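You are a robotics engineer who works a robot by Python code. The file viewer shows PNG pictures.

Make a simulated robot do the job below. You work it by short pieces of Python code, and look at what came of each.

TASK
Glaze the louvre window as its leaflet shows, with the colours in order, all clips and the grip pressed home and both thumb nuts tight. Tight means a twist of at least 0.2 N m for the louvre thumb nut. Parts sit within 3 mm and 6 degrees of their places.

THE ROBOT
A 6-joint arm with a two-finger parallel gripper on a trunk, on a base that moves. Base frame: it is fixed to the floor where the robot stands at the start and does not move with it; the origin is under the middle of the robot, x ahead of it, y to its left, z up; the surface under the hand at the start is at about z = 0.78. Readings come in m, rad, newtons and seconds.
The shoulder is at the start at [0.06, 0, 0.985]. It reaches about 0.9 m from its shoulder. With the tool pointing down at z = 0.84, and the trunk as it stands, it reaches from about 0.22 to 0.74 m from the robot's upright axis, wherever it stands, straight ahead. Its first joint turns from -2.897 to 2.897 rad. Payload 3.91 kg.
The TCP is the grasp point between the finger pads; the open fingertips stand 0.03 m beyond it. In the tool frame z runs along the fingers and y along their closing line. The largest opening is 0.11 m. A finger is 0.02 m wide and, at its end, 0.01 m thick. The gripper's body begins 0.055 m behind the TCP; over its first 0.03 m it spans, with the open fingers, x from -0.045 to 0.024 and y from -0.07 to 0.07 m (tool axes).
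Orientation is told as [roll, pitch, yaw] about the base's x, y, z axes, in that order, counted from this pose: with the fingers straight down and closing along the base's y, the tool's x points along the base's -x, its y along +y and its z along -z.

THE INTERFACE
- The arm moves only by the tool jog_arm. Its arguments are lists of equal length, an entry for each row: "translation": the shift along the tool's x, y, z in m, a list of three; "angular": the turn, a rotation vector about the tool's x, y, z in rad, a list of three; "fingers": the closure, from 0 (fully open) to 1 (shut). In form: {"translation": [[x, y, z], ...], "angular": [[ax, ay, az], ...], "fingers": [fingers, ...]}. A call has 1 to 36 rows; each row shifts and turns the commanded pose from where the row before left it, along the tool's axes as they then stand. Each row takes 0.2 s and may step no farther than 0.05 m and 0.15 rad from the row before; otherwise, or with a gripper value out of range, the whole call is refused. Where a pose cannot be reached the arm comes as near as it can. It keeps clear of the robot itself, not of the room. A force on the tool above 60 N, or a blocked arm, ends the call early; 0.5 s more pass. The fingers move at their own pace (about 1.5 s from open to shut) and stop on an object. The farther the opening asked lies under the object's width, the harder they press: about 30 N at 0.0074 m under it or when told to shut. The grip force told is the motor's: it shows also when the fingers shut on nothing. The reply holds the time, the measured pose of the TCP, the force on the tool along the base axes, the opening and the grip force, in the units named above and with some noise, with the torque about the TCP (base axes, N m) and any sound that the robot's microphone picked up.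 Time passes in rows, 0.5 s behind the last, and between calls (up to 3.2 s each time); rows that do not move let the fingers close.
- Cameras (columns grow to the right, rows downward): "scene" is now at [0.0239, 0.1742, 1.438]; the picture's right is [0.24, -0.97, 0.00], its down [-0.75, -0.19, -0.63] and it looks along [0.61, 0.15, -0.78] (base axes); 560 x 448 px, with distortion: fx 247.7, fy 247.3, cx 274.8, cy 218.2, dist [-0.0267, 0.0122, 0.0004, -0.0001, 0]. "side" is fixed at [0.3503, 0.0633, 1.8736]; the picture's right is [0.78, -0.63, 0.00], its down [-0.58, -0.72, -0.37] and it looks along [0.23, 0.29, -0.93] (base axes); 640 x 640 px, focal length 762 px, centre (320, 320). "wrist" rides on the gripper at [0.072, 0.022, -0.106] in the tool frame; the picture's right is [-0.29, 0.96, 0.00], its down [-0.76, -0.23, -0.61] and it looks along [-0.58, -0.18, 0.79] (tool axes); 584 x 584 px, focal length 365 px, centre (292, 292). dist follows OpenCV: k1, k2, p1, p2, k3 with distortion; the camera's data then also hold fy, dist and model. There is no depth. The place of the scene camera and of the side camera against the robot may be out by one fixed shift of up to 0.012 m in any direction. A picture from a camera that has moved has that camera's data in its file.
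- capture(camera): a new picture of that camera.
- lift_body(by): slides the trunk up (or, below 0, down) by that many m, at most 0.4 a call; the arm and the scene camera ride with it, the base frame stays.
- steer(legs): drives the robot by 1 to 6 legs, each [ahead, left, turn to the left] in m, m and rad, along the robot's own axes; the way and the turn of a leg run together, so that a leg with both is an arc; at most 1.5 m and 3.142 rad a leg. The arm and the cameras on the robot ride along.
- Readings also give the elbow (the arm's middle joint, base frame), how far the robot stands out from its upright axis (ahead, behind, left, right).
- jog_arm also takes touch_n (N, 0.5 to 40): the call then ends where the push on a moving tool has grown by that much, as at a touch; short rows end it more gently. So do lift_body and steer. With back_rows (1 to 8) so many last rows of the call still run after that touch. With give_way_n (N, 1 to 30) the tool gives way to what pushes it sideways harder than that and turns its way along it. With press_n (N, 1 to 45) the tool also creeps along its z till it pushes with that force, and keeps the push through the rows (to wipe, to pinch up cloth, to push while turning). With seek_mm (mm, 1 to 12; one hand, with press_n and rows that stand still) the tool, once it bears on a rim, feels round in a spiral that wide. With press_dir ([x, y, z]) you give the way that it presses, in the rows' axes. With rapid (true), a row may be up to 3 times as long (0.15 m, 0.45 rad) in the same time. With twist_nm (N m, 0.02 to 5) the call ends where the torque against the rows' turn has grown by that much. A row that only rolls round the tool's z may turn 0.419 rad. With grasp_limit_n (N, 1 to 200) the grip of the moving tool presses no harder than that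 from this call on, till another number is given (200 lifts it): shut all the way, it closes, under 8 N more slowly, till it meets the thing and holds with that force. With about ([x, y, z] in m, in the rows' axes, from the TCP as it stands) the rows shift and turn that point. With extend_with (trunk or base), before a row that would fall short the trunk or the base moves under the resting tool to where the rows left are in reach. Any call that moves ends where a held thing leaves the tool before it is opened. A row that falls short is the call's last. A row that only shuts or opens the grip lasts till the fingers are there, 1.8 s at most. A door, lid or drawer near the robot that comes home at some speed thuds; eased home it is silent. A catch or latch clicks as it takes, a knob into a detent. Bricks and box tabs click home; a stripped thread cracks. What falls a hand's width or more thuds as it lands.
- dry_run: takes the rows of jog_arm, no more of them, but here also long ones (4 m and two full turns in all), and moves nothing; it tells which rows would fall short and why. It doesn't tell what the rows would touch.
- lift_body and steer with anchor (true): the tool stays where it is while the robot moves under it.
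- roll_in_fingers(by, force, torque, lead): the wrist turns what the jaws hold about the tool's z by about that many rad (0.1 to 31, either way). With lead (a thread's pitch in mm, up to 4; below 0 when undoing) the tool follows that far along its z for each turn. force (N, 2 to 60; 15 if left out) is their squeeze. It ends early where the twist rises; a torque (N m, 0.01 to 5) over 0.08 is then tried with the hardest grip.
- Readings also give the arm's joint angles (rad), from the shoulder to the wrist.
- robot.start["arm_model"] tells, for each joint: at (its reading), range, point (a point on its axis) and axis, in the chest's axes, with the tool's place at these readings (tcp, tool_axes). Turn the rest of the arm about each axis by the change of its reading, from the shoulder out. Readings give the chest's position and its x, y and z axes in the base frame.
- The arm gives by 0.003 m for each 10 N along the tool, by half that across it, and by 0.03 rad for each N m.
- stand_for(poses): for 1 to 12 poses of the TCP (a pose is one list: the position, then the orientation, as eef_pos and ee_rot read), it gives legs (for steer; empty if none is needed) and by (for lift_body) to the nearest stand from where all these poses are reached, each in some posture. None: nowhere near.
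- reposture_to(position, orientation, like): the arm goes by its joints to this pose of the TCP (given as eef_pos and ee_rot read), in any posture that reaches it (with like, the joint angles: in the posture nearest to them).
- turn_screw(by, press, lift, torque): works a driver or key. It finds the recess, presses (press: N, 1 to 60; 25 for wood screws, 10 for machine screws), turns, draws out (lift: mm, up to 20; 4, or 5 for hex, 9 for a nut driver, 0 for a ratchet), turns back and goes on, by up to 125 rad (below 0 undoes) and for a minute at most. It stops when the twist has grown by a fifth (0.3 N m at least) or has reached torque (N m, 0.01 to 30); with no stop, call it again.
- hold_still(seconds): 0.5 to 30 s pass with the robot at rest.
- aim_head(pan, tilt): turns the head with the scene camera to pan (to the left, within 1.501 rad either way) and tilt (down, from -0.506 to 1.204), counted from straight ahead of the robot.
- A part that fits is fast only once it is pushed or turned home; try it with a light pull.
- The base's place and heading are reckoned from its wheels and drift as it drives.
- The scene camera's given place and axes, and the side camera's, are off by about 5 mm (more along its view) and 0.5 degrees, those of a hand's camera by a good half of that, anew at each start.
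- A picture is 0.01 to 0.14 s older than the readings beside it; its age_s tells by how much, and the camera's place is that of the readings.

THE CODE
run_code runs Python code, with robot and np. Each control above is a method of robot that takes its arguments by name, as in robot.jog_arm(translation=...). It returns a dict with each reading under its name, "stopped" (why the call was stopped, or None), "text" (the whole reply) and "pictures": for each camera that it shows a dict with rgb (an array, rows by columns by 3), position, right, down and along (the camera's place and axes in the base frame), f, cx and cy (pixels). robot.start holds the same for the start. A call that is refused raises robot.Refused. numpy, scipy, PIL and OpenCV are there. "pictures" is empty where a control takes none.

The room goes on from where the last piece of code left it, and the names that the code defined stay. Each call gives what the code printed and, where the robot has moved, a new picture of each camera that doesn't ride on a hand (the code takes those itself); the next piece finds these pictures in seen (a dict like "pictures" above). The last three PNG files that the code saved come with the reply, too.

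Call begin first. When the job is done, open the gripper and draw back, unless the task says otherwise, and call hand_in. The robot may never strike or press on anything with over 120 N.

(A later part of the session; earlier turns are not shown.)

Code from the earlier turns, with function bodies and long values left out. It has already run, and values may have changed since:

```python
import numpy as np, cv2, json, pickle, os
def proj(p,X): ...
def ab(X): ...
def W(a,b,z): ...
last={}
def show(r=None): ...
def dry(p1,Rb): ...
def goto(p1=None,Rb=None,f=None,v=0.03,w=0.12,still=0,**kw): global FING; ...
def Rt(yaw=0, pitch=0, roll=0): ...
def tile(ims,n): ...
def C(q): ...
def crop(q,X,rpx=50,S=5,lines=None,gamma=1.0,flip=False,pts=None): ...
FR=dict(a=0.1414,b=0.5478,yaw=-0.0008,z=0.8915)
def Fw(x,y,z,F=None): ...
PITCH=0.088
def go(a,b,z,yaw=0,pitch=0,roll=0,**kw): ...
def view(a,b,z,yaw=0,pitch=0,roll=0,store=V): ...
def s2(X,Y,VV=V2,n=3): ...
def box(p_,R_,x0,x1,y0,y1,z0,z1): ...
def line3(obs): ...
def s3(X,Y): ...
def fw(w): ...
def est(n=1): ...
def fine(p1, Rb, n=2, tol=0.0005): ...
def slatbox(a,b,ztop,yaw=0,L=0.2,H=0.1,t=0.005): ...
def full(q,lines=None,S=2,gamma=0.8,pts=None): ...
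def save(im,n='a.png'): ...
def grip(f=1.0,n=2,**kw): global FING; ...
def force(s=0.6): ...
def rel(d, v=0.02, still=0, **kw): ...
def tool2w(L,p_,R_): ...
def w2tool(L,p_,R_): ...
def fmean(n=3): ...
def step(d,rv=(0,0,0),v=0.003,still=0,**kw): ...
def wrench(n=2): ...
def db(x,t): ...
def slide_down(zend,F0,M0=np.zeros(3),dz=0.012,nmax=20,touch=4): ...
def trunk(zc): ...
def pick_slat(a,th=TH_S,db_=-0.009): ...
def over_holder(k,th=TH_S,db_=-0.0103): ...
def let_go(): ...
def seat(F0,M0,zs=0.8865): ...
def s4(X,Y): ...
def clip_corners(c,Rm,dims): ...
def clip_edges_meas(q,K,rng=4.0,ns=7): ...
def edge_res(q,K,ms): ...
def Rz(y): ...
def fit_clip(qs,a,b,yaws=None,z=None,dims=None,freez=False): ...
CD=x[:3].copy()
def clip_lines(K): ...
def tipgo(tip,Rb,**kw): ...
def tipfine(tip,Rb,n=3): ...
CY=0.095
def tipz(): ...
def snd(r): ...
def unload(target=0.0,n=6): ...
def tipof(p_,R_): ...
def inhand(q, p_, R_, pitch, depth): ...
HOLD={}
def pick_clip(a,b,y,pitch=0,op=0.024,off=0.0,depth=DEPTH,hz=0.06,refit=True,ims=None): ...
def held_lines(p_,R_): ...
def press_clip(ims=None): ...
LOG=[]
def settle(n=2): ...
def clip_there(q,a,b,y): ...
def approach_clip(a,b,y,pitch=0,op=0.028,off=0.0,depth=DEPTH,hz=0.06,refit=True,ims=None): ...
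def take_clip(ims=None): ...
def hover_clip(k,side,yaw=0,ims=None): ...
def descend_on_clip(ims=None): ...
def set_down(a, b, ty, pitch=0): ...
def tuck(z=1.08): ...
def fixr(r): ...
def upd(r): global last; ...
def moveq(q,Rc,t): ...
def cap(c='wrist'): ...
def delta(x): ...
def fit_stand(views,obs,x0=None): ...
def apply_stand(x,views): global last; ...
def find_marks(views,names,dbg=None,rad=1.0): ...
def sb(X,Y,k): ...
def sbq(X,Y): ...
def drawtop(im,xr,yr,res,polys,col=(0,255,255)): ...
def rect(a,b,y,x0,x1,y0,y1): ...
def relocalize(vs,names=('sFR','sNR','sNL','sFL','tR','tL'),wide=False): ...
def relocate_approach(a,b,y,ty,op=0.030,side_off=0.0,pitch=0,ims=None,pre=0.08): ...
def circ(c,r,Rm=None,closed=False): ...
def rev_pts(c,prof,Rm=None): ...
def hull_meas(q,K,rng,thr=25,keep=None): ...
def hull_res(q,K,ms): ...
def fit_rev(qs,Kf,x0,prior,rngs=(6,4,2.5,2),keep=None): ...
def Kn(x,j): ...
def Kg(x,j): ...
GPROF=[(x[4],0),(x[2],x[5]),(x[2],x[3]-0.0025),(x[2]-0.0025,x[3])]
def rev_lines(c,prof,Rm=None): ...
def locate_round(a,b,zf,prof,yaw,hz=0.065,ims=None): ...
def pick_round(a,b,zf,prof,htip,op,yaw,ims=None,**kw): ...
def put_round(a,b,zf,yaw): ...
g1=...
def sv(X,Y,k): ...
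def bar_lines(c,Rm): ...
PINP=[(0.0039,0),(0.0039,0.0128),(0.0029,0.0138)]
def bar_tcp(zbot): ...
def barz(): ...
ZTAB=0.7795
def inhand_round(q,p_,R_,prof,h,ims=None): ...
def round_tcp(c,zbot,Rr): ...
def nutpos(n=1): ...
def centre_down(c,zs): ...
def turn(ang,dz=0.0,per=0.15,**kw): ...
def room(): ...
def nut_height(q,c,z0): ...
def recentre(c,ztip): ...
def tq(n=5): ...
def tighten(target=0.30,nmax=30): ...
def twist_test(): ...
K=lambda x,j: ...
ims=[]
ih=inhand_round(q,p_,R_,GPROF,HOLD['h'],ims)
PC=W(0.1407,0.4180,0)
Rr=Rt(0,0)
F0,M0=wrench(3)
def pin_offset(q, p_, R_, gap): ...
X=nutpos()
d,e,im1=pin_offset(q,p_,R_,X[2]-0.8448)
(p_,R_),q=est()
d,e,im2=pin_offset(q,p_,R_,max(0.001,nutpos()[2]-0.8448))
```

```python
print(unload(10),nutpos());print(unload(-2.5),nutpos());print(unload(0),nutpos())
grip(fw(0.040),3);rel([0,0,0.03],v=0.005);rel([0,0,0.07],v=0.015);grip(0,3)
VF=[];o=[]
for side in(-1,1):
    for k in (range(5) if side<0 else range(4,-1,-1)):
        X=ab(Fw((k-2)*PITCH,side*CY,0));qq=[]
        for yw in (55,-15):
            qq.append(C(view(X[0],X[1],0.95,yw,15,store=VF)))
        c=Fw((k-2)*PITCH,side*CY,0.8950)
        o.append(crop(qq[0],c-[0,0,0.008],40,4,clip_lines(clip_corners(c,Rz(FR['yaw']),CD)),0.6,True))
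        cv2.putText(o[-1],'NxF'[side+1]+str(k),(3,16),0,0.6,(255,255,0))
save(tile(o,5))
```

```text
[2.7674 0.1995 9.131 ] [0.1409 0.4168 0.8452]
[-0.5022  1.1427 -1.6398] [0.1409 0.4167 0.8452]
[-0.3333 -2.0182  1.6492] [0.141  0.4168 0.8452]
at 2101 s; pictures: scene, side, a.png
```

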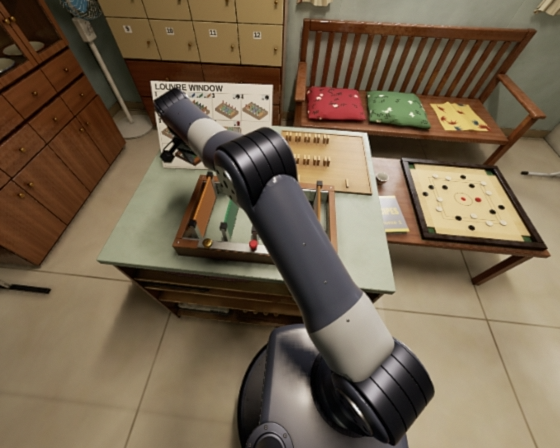

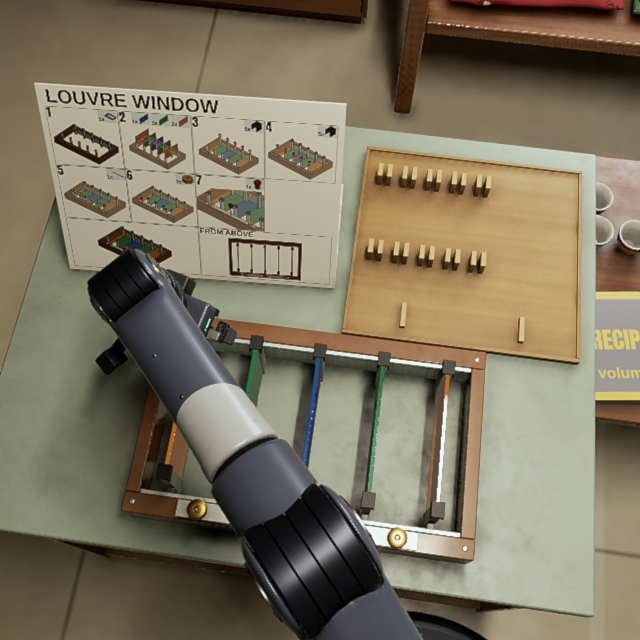

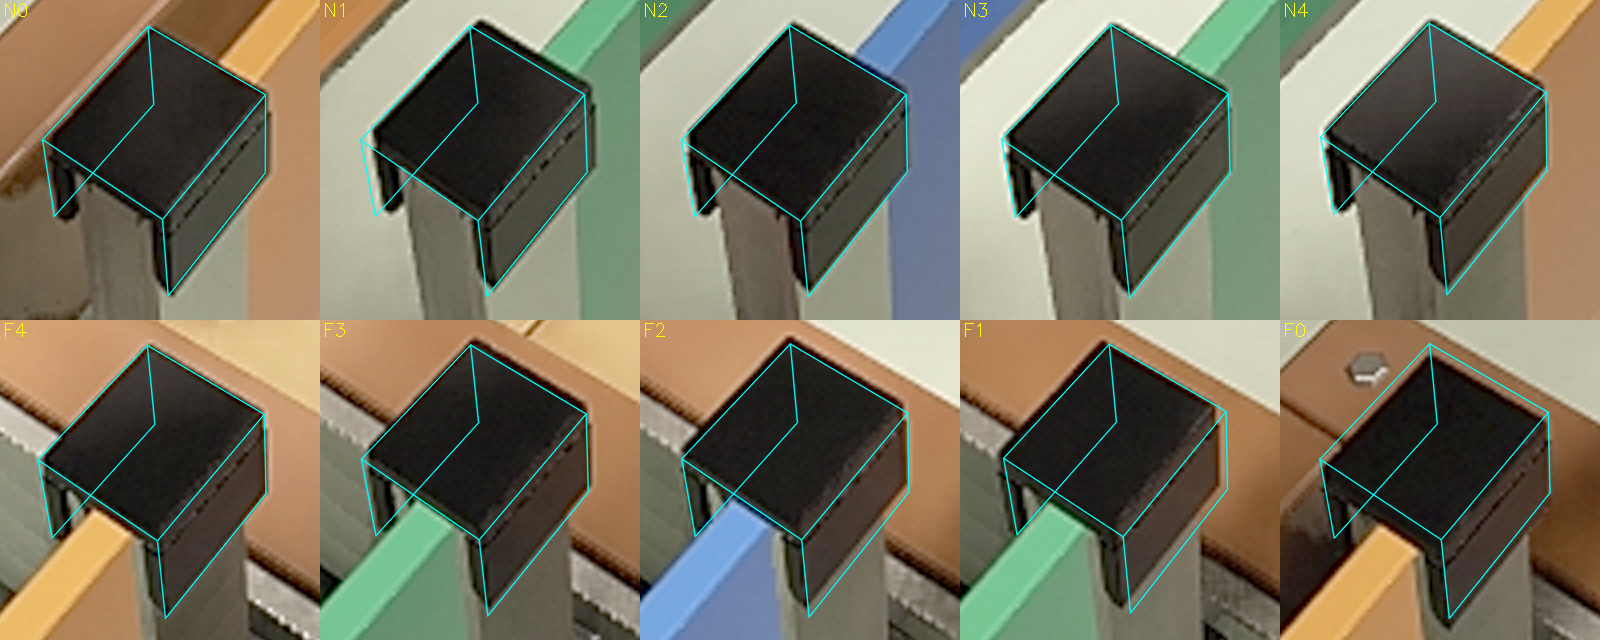

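```python
go(0.10,0.50,0.98,0,15)
o=[]
for a in (0.0093,0.1407,0.2729):
    d=dry(W(a-0.01,0.44,0.945),Rt(15,35))
    if 'every' not in d: print(d);continue
    q=C(view(a-0.01,0.44,0.945,15,35,store=VF));print(last['joint angles'])
    o.append(crop(q,W(a,0.4173,0.852),55,4,None,0.7,True))
go(0.30,0.42,1.06,0,0,still=1)
go(0.62,0.25,1.10,-45,0,f=0.0,still=2);show()
upd(robot.aim_head(pan=0.25,tilt=0.9))
qs=cap('side')
save(tile(o,3));save(cv2.resize(qs['rgb'][290:590,100:510],None,fx=3,fy=3,interpolation=cv2.INTER_CUBIC),'b.png')
print([ (r['time'],l) for r in LOG for l in r['text'].split('\n') if l.startswith('heard')], max(np.linalg.norm(r['ft_force']) for r in LOG))
```

```text
[-1.042, 0.559, 0.0, 1.684, -0.794, 0.595, 1.384]
[-0.846, 0.34, 0.0, 2.021, -0.937, 0.407, 1.389]
[-0.426, 0.157, 0.0, 2.262, -0.703, 0.152, 0.836]
t2114 abz [0.6204 0.2466 1.1007] rpy [ 0.2 -0.  44.9] F [0.7 0.  0. ] M [ 0.01  0.01 -0.02] w 0.1096 0.1 stop None mean force: [0.0, -0.52, 0.16] | joints allow a turn about the tool's z of: [3.142, -2.618]
[(570.9, 'heard: snap'), (648.4, 'heard: snap'), (751.1, 'heard: snap'), (812.6, 'heard: snap'), (868.3, 'heard: snap'), (974.1, 'heard: snap'), (1036.1, 'heard: snap'), (1265.0, 'heard: snap'), (1325.0, 'heard: snap'), (2027.5, 'heard: snap')] 12.135073135337917
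at 2115 s; pictures: scene, side, a.png, b.png
```

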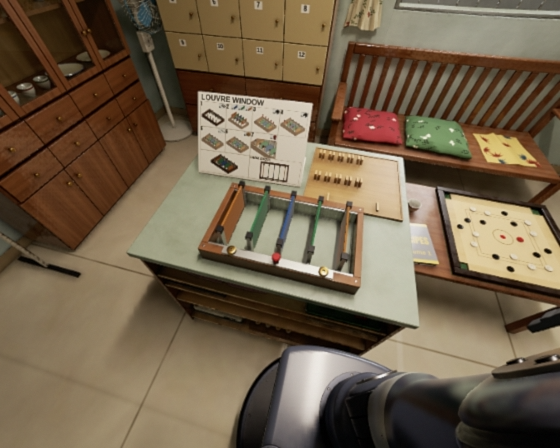

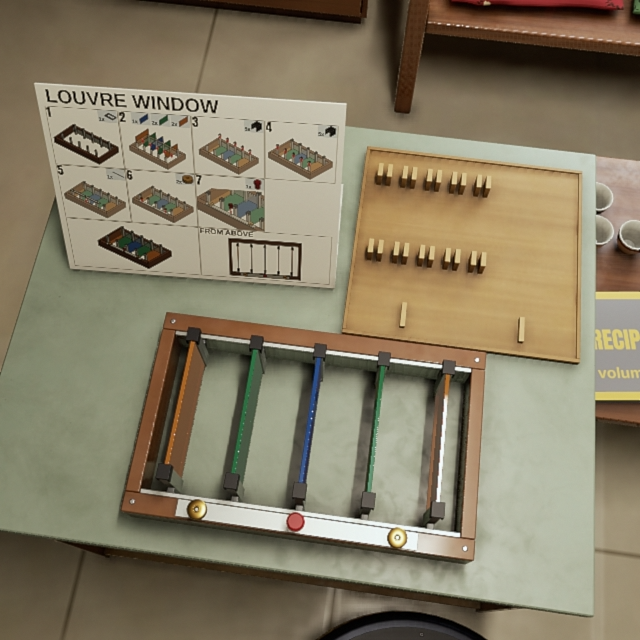

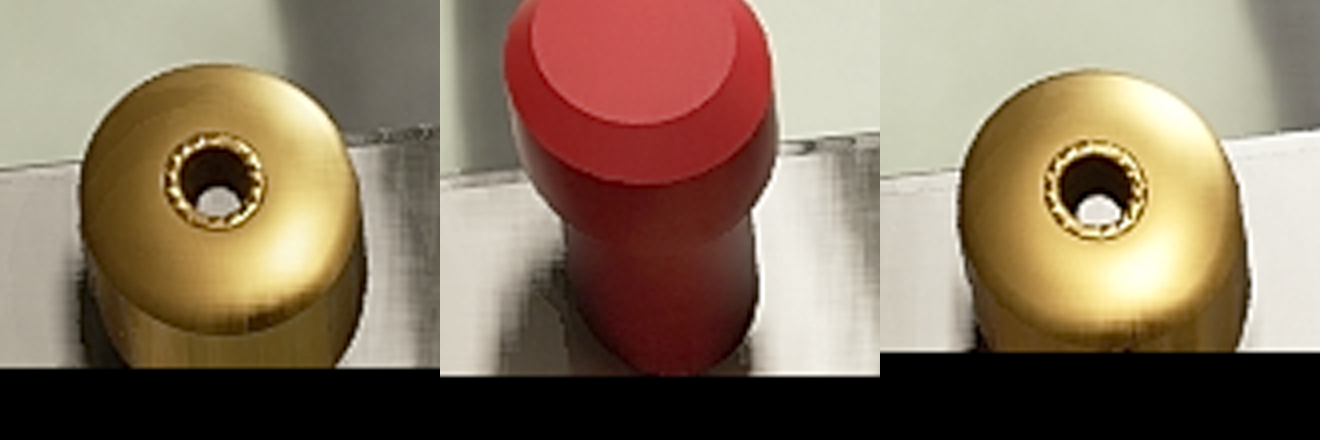

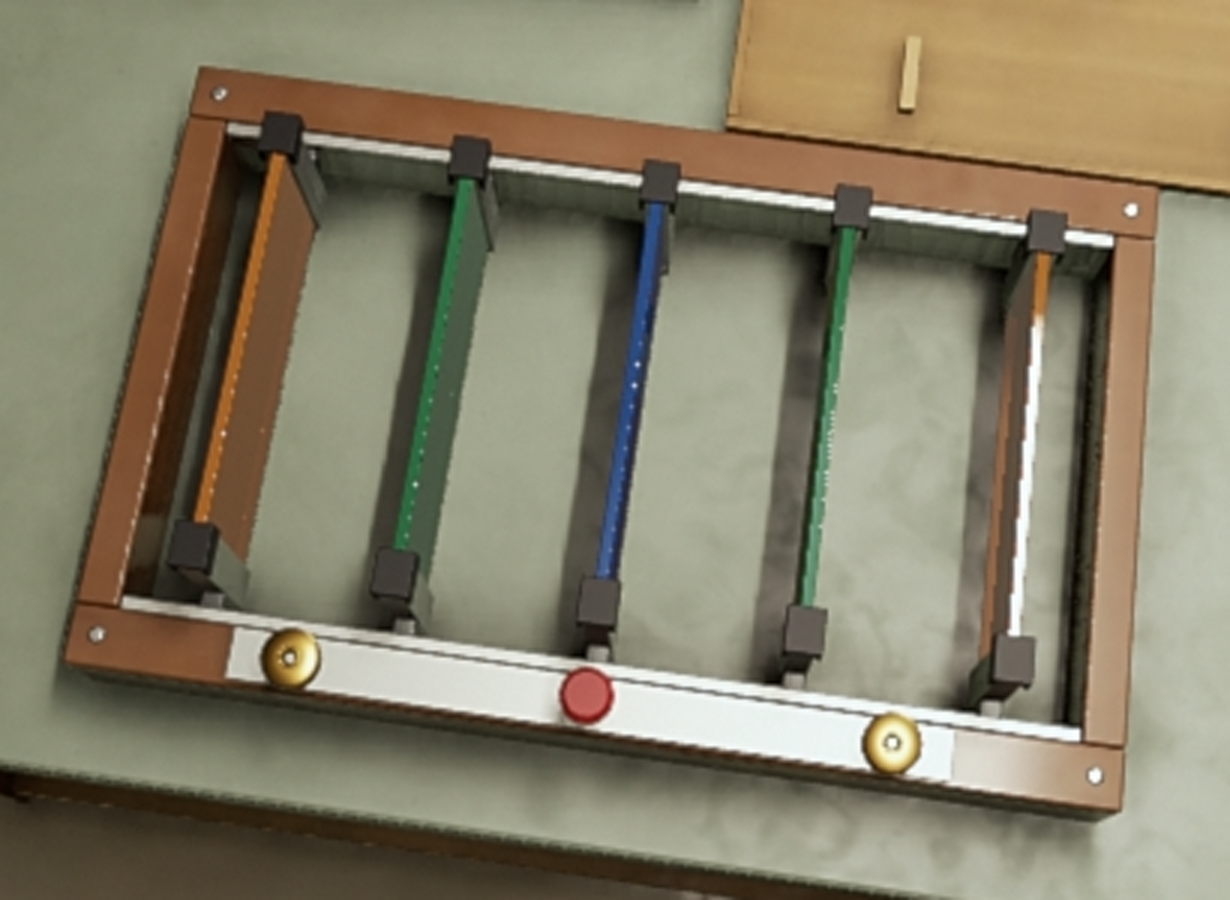

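Request:
hand_in()

```text
Handed in.
```

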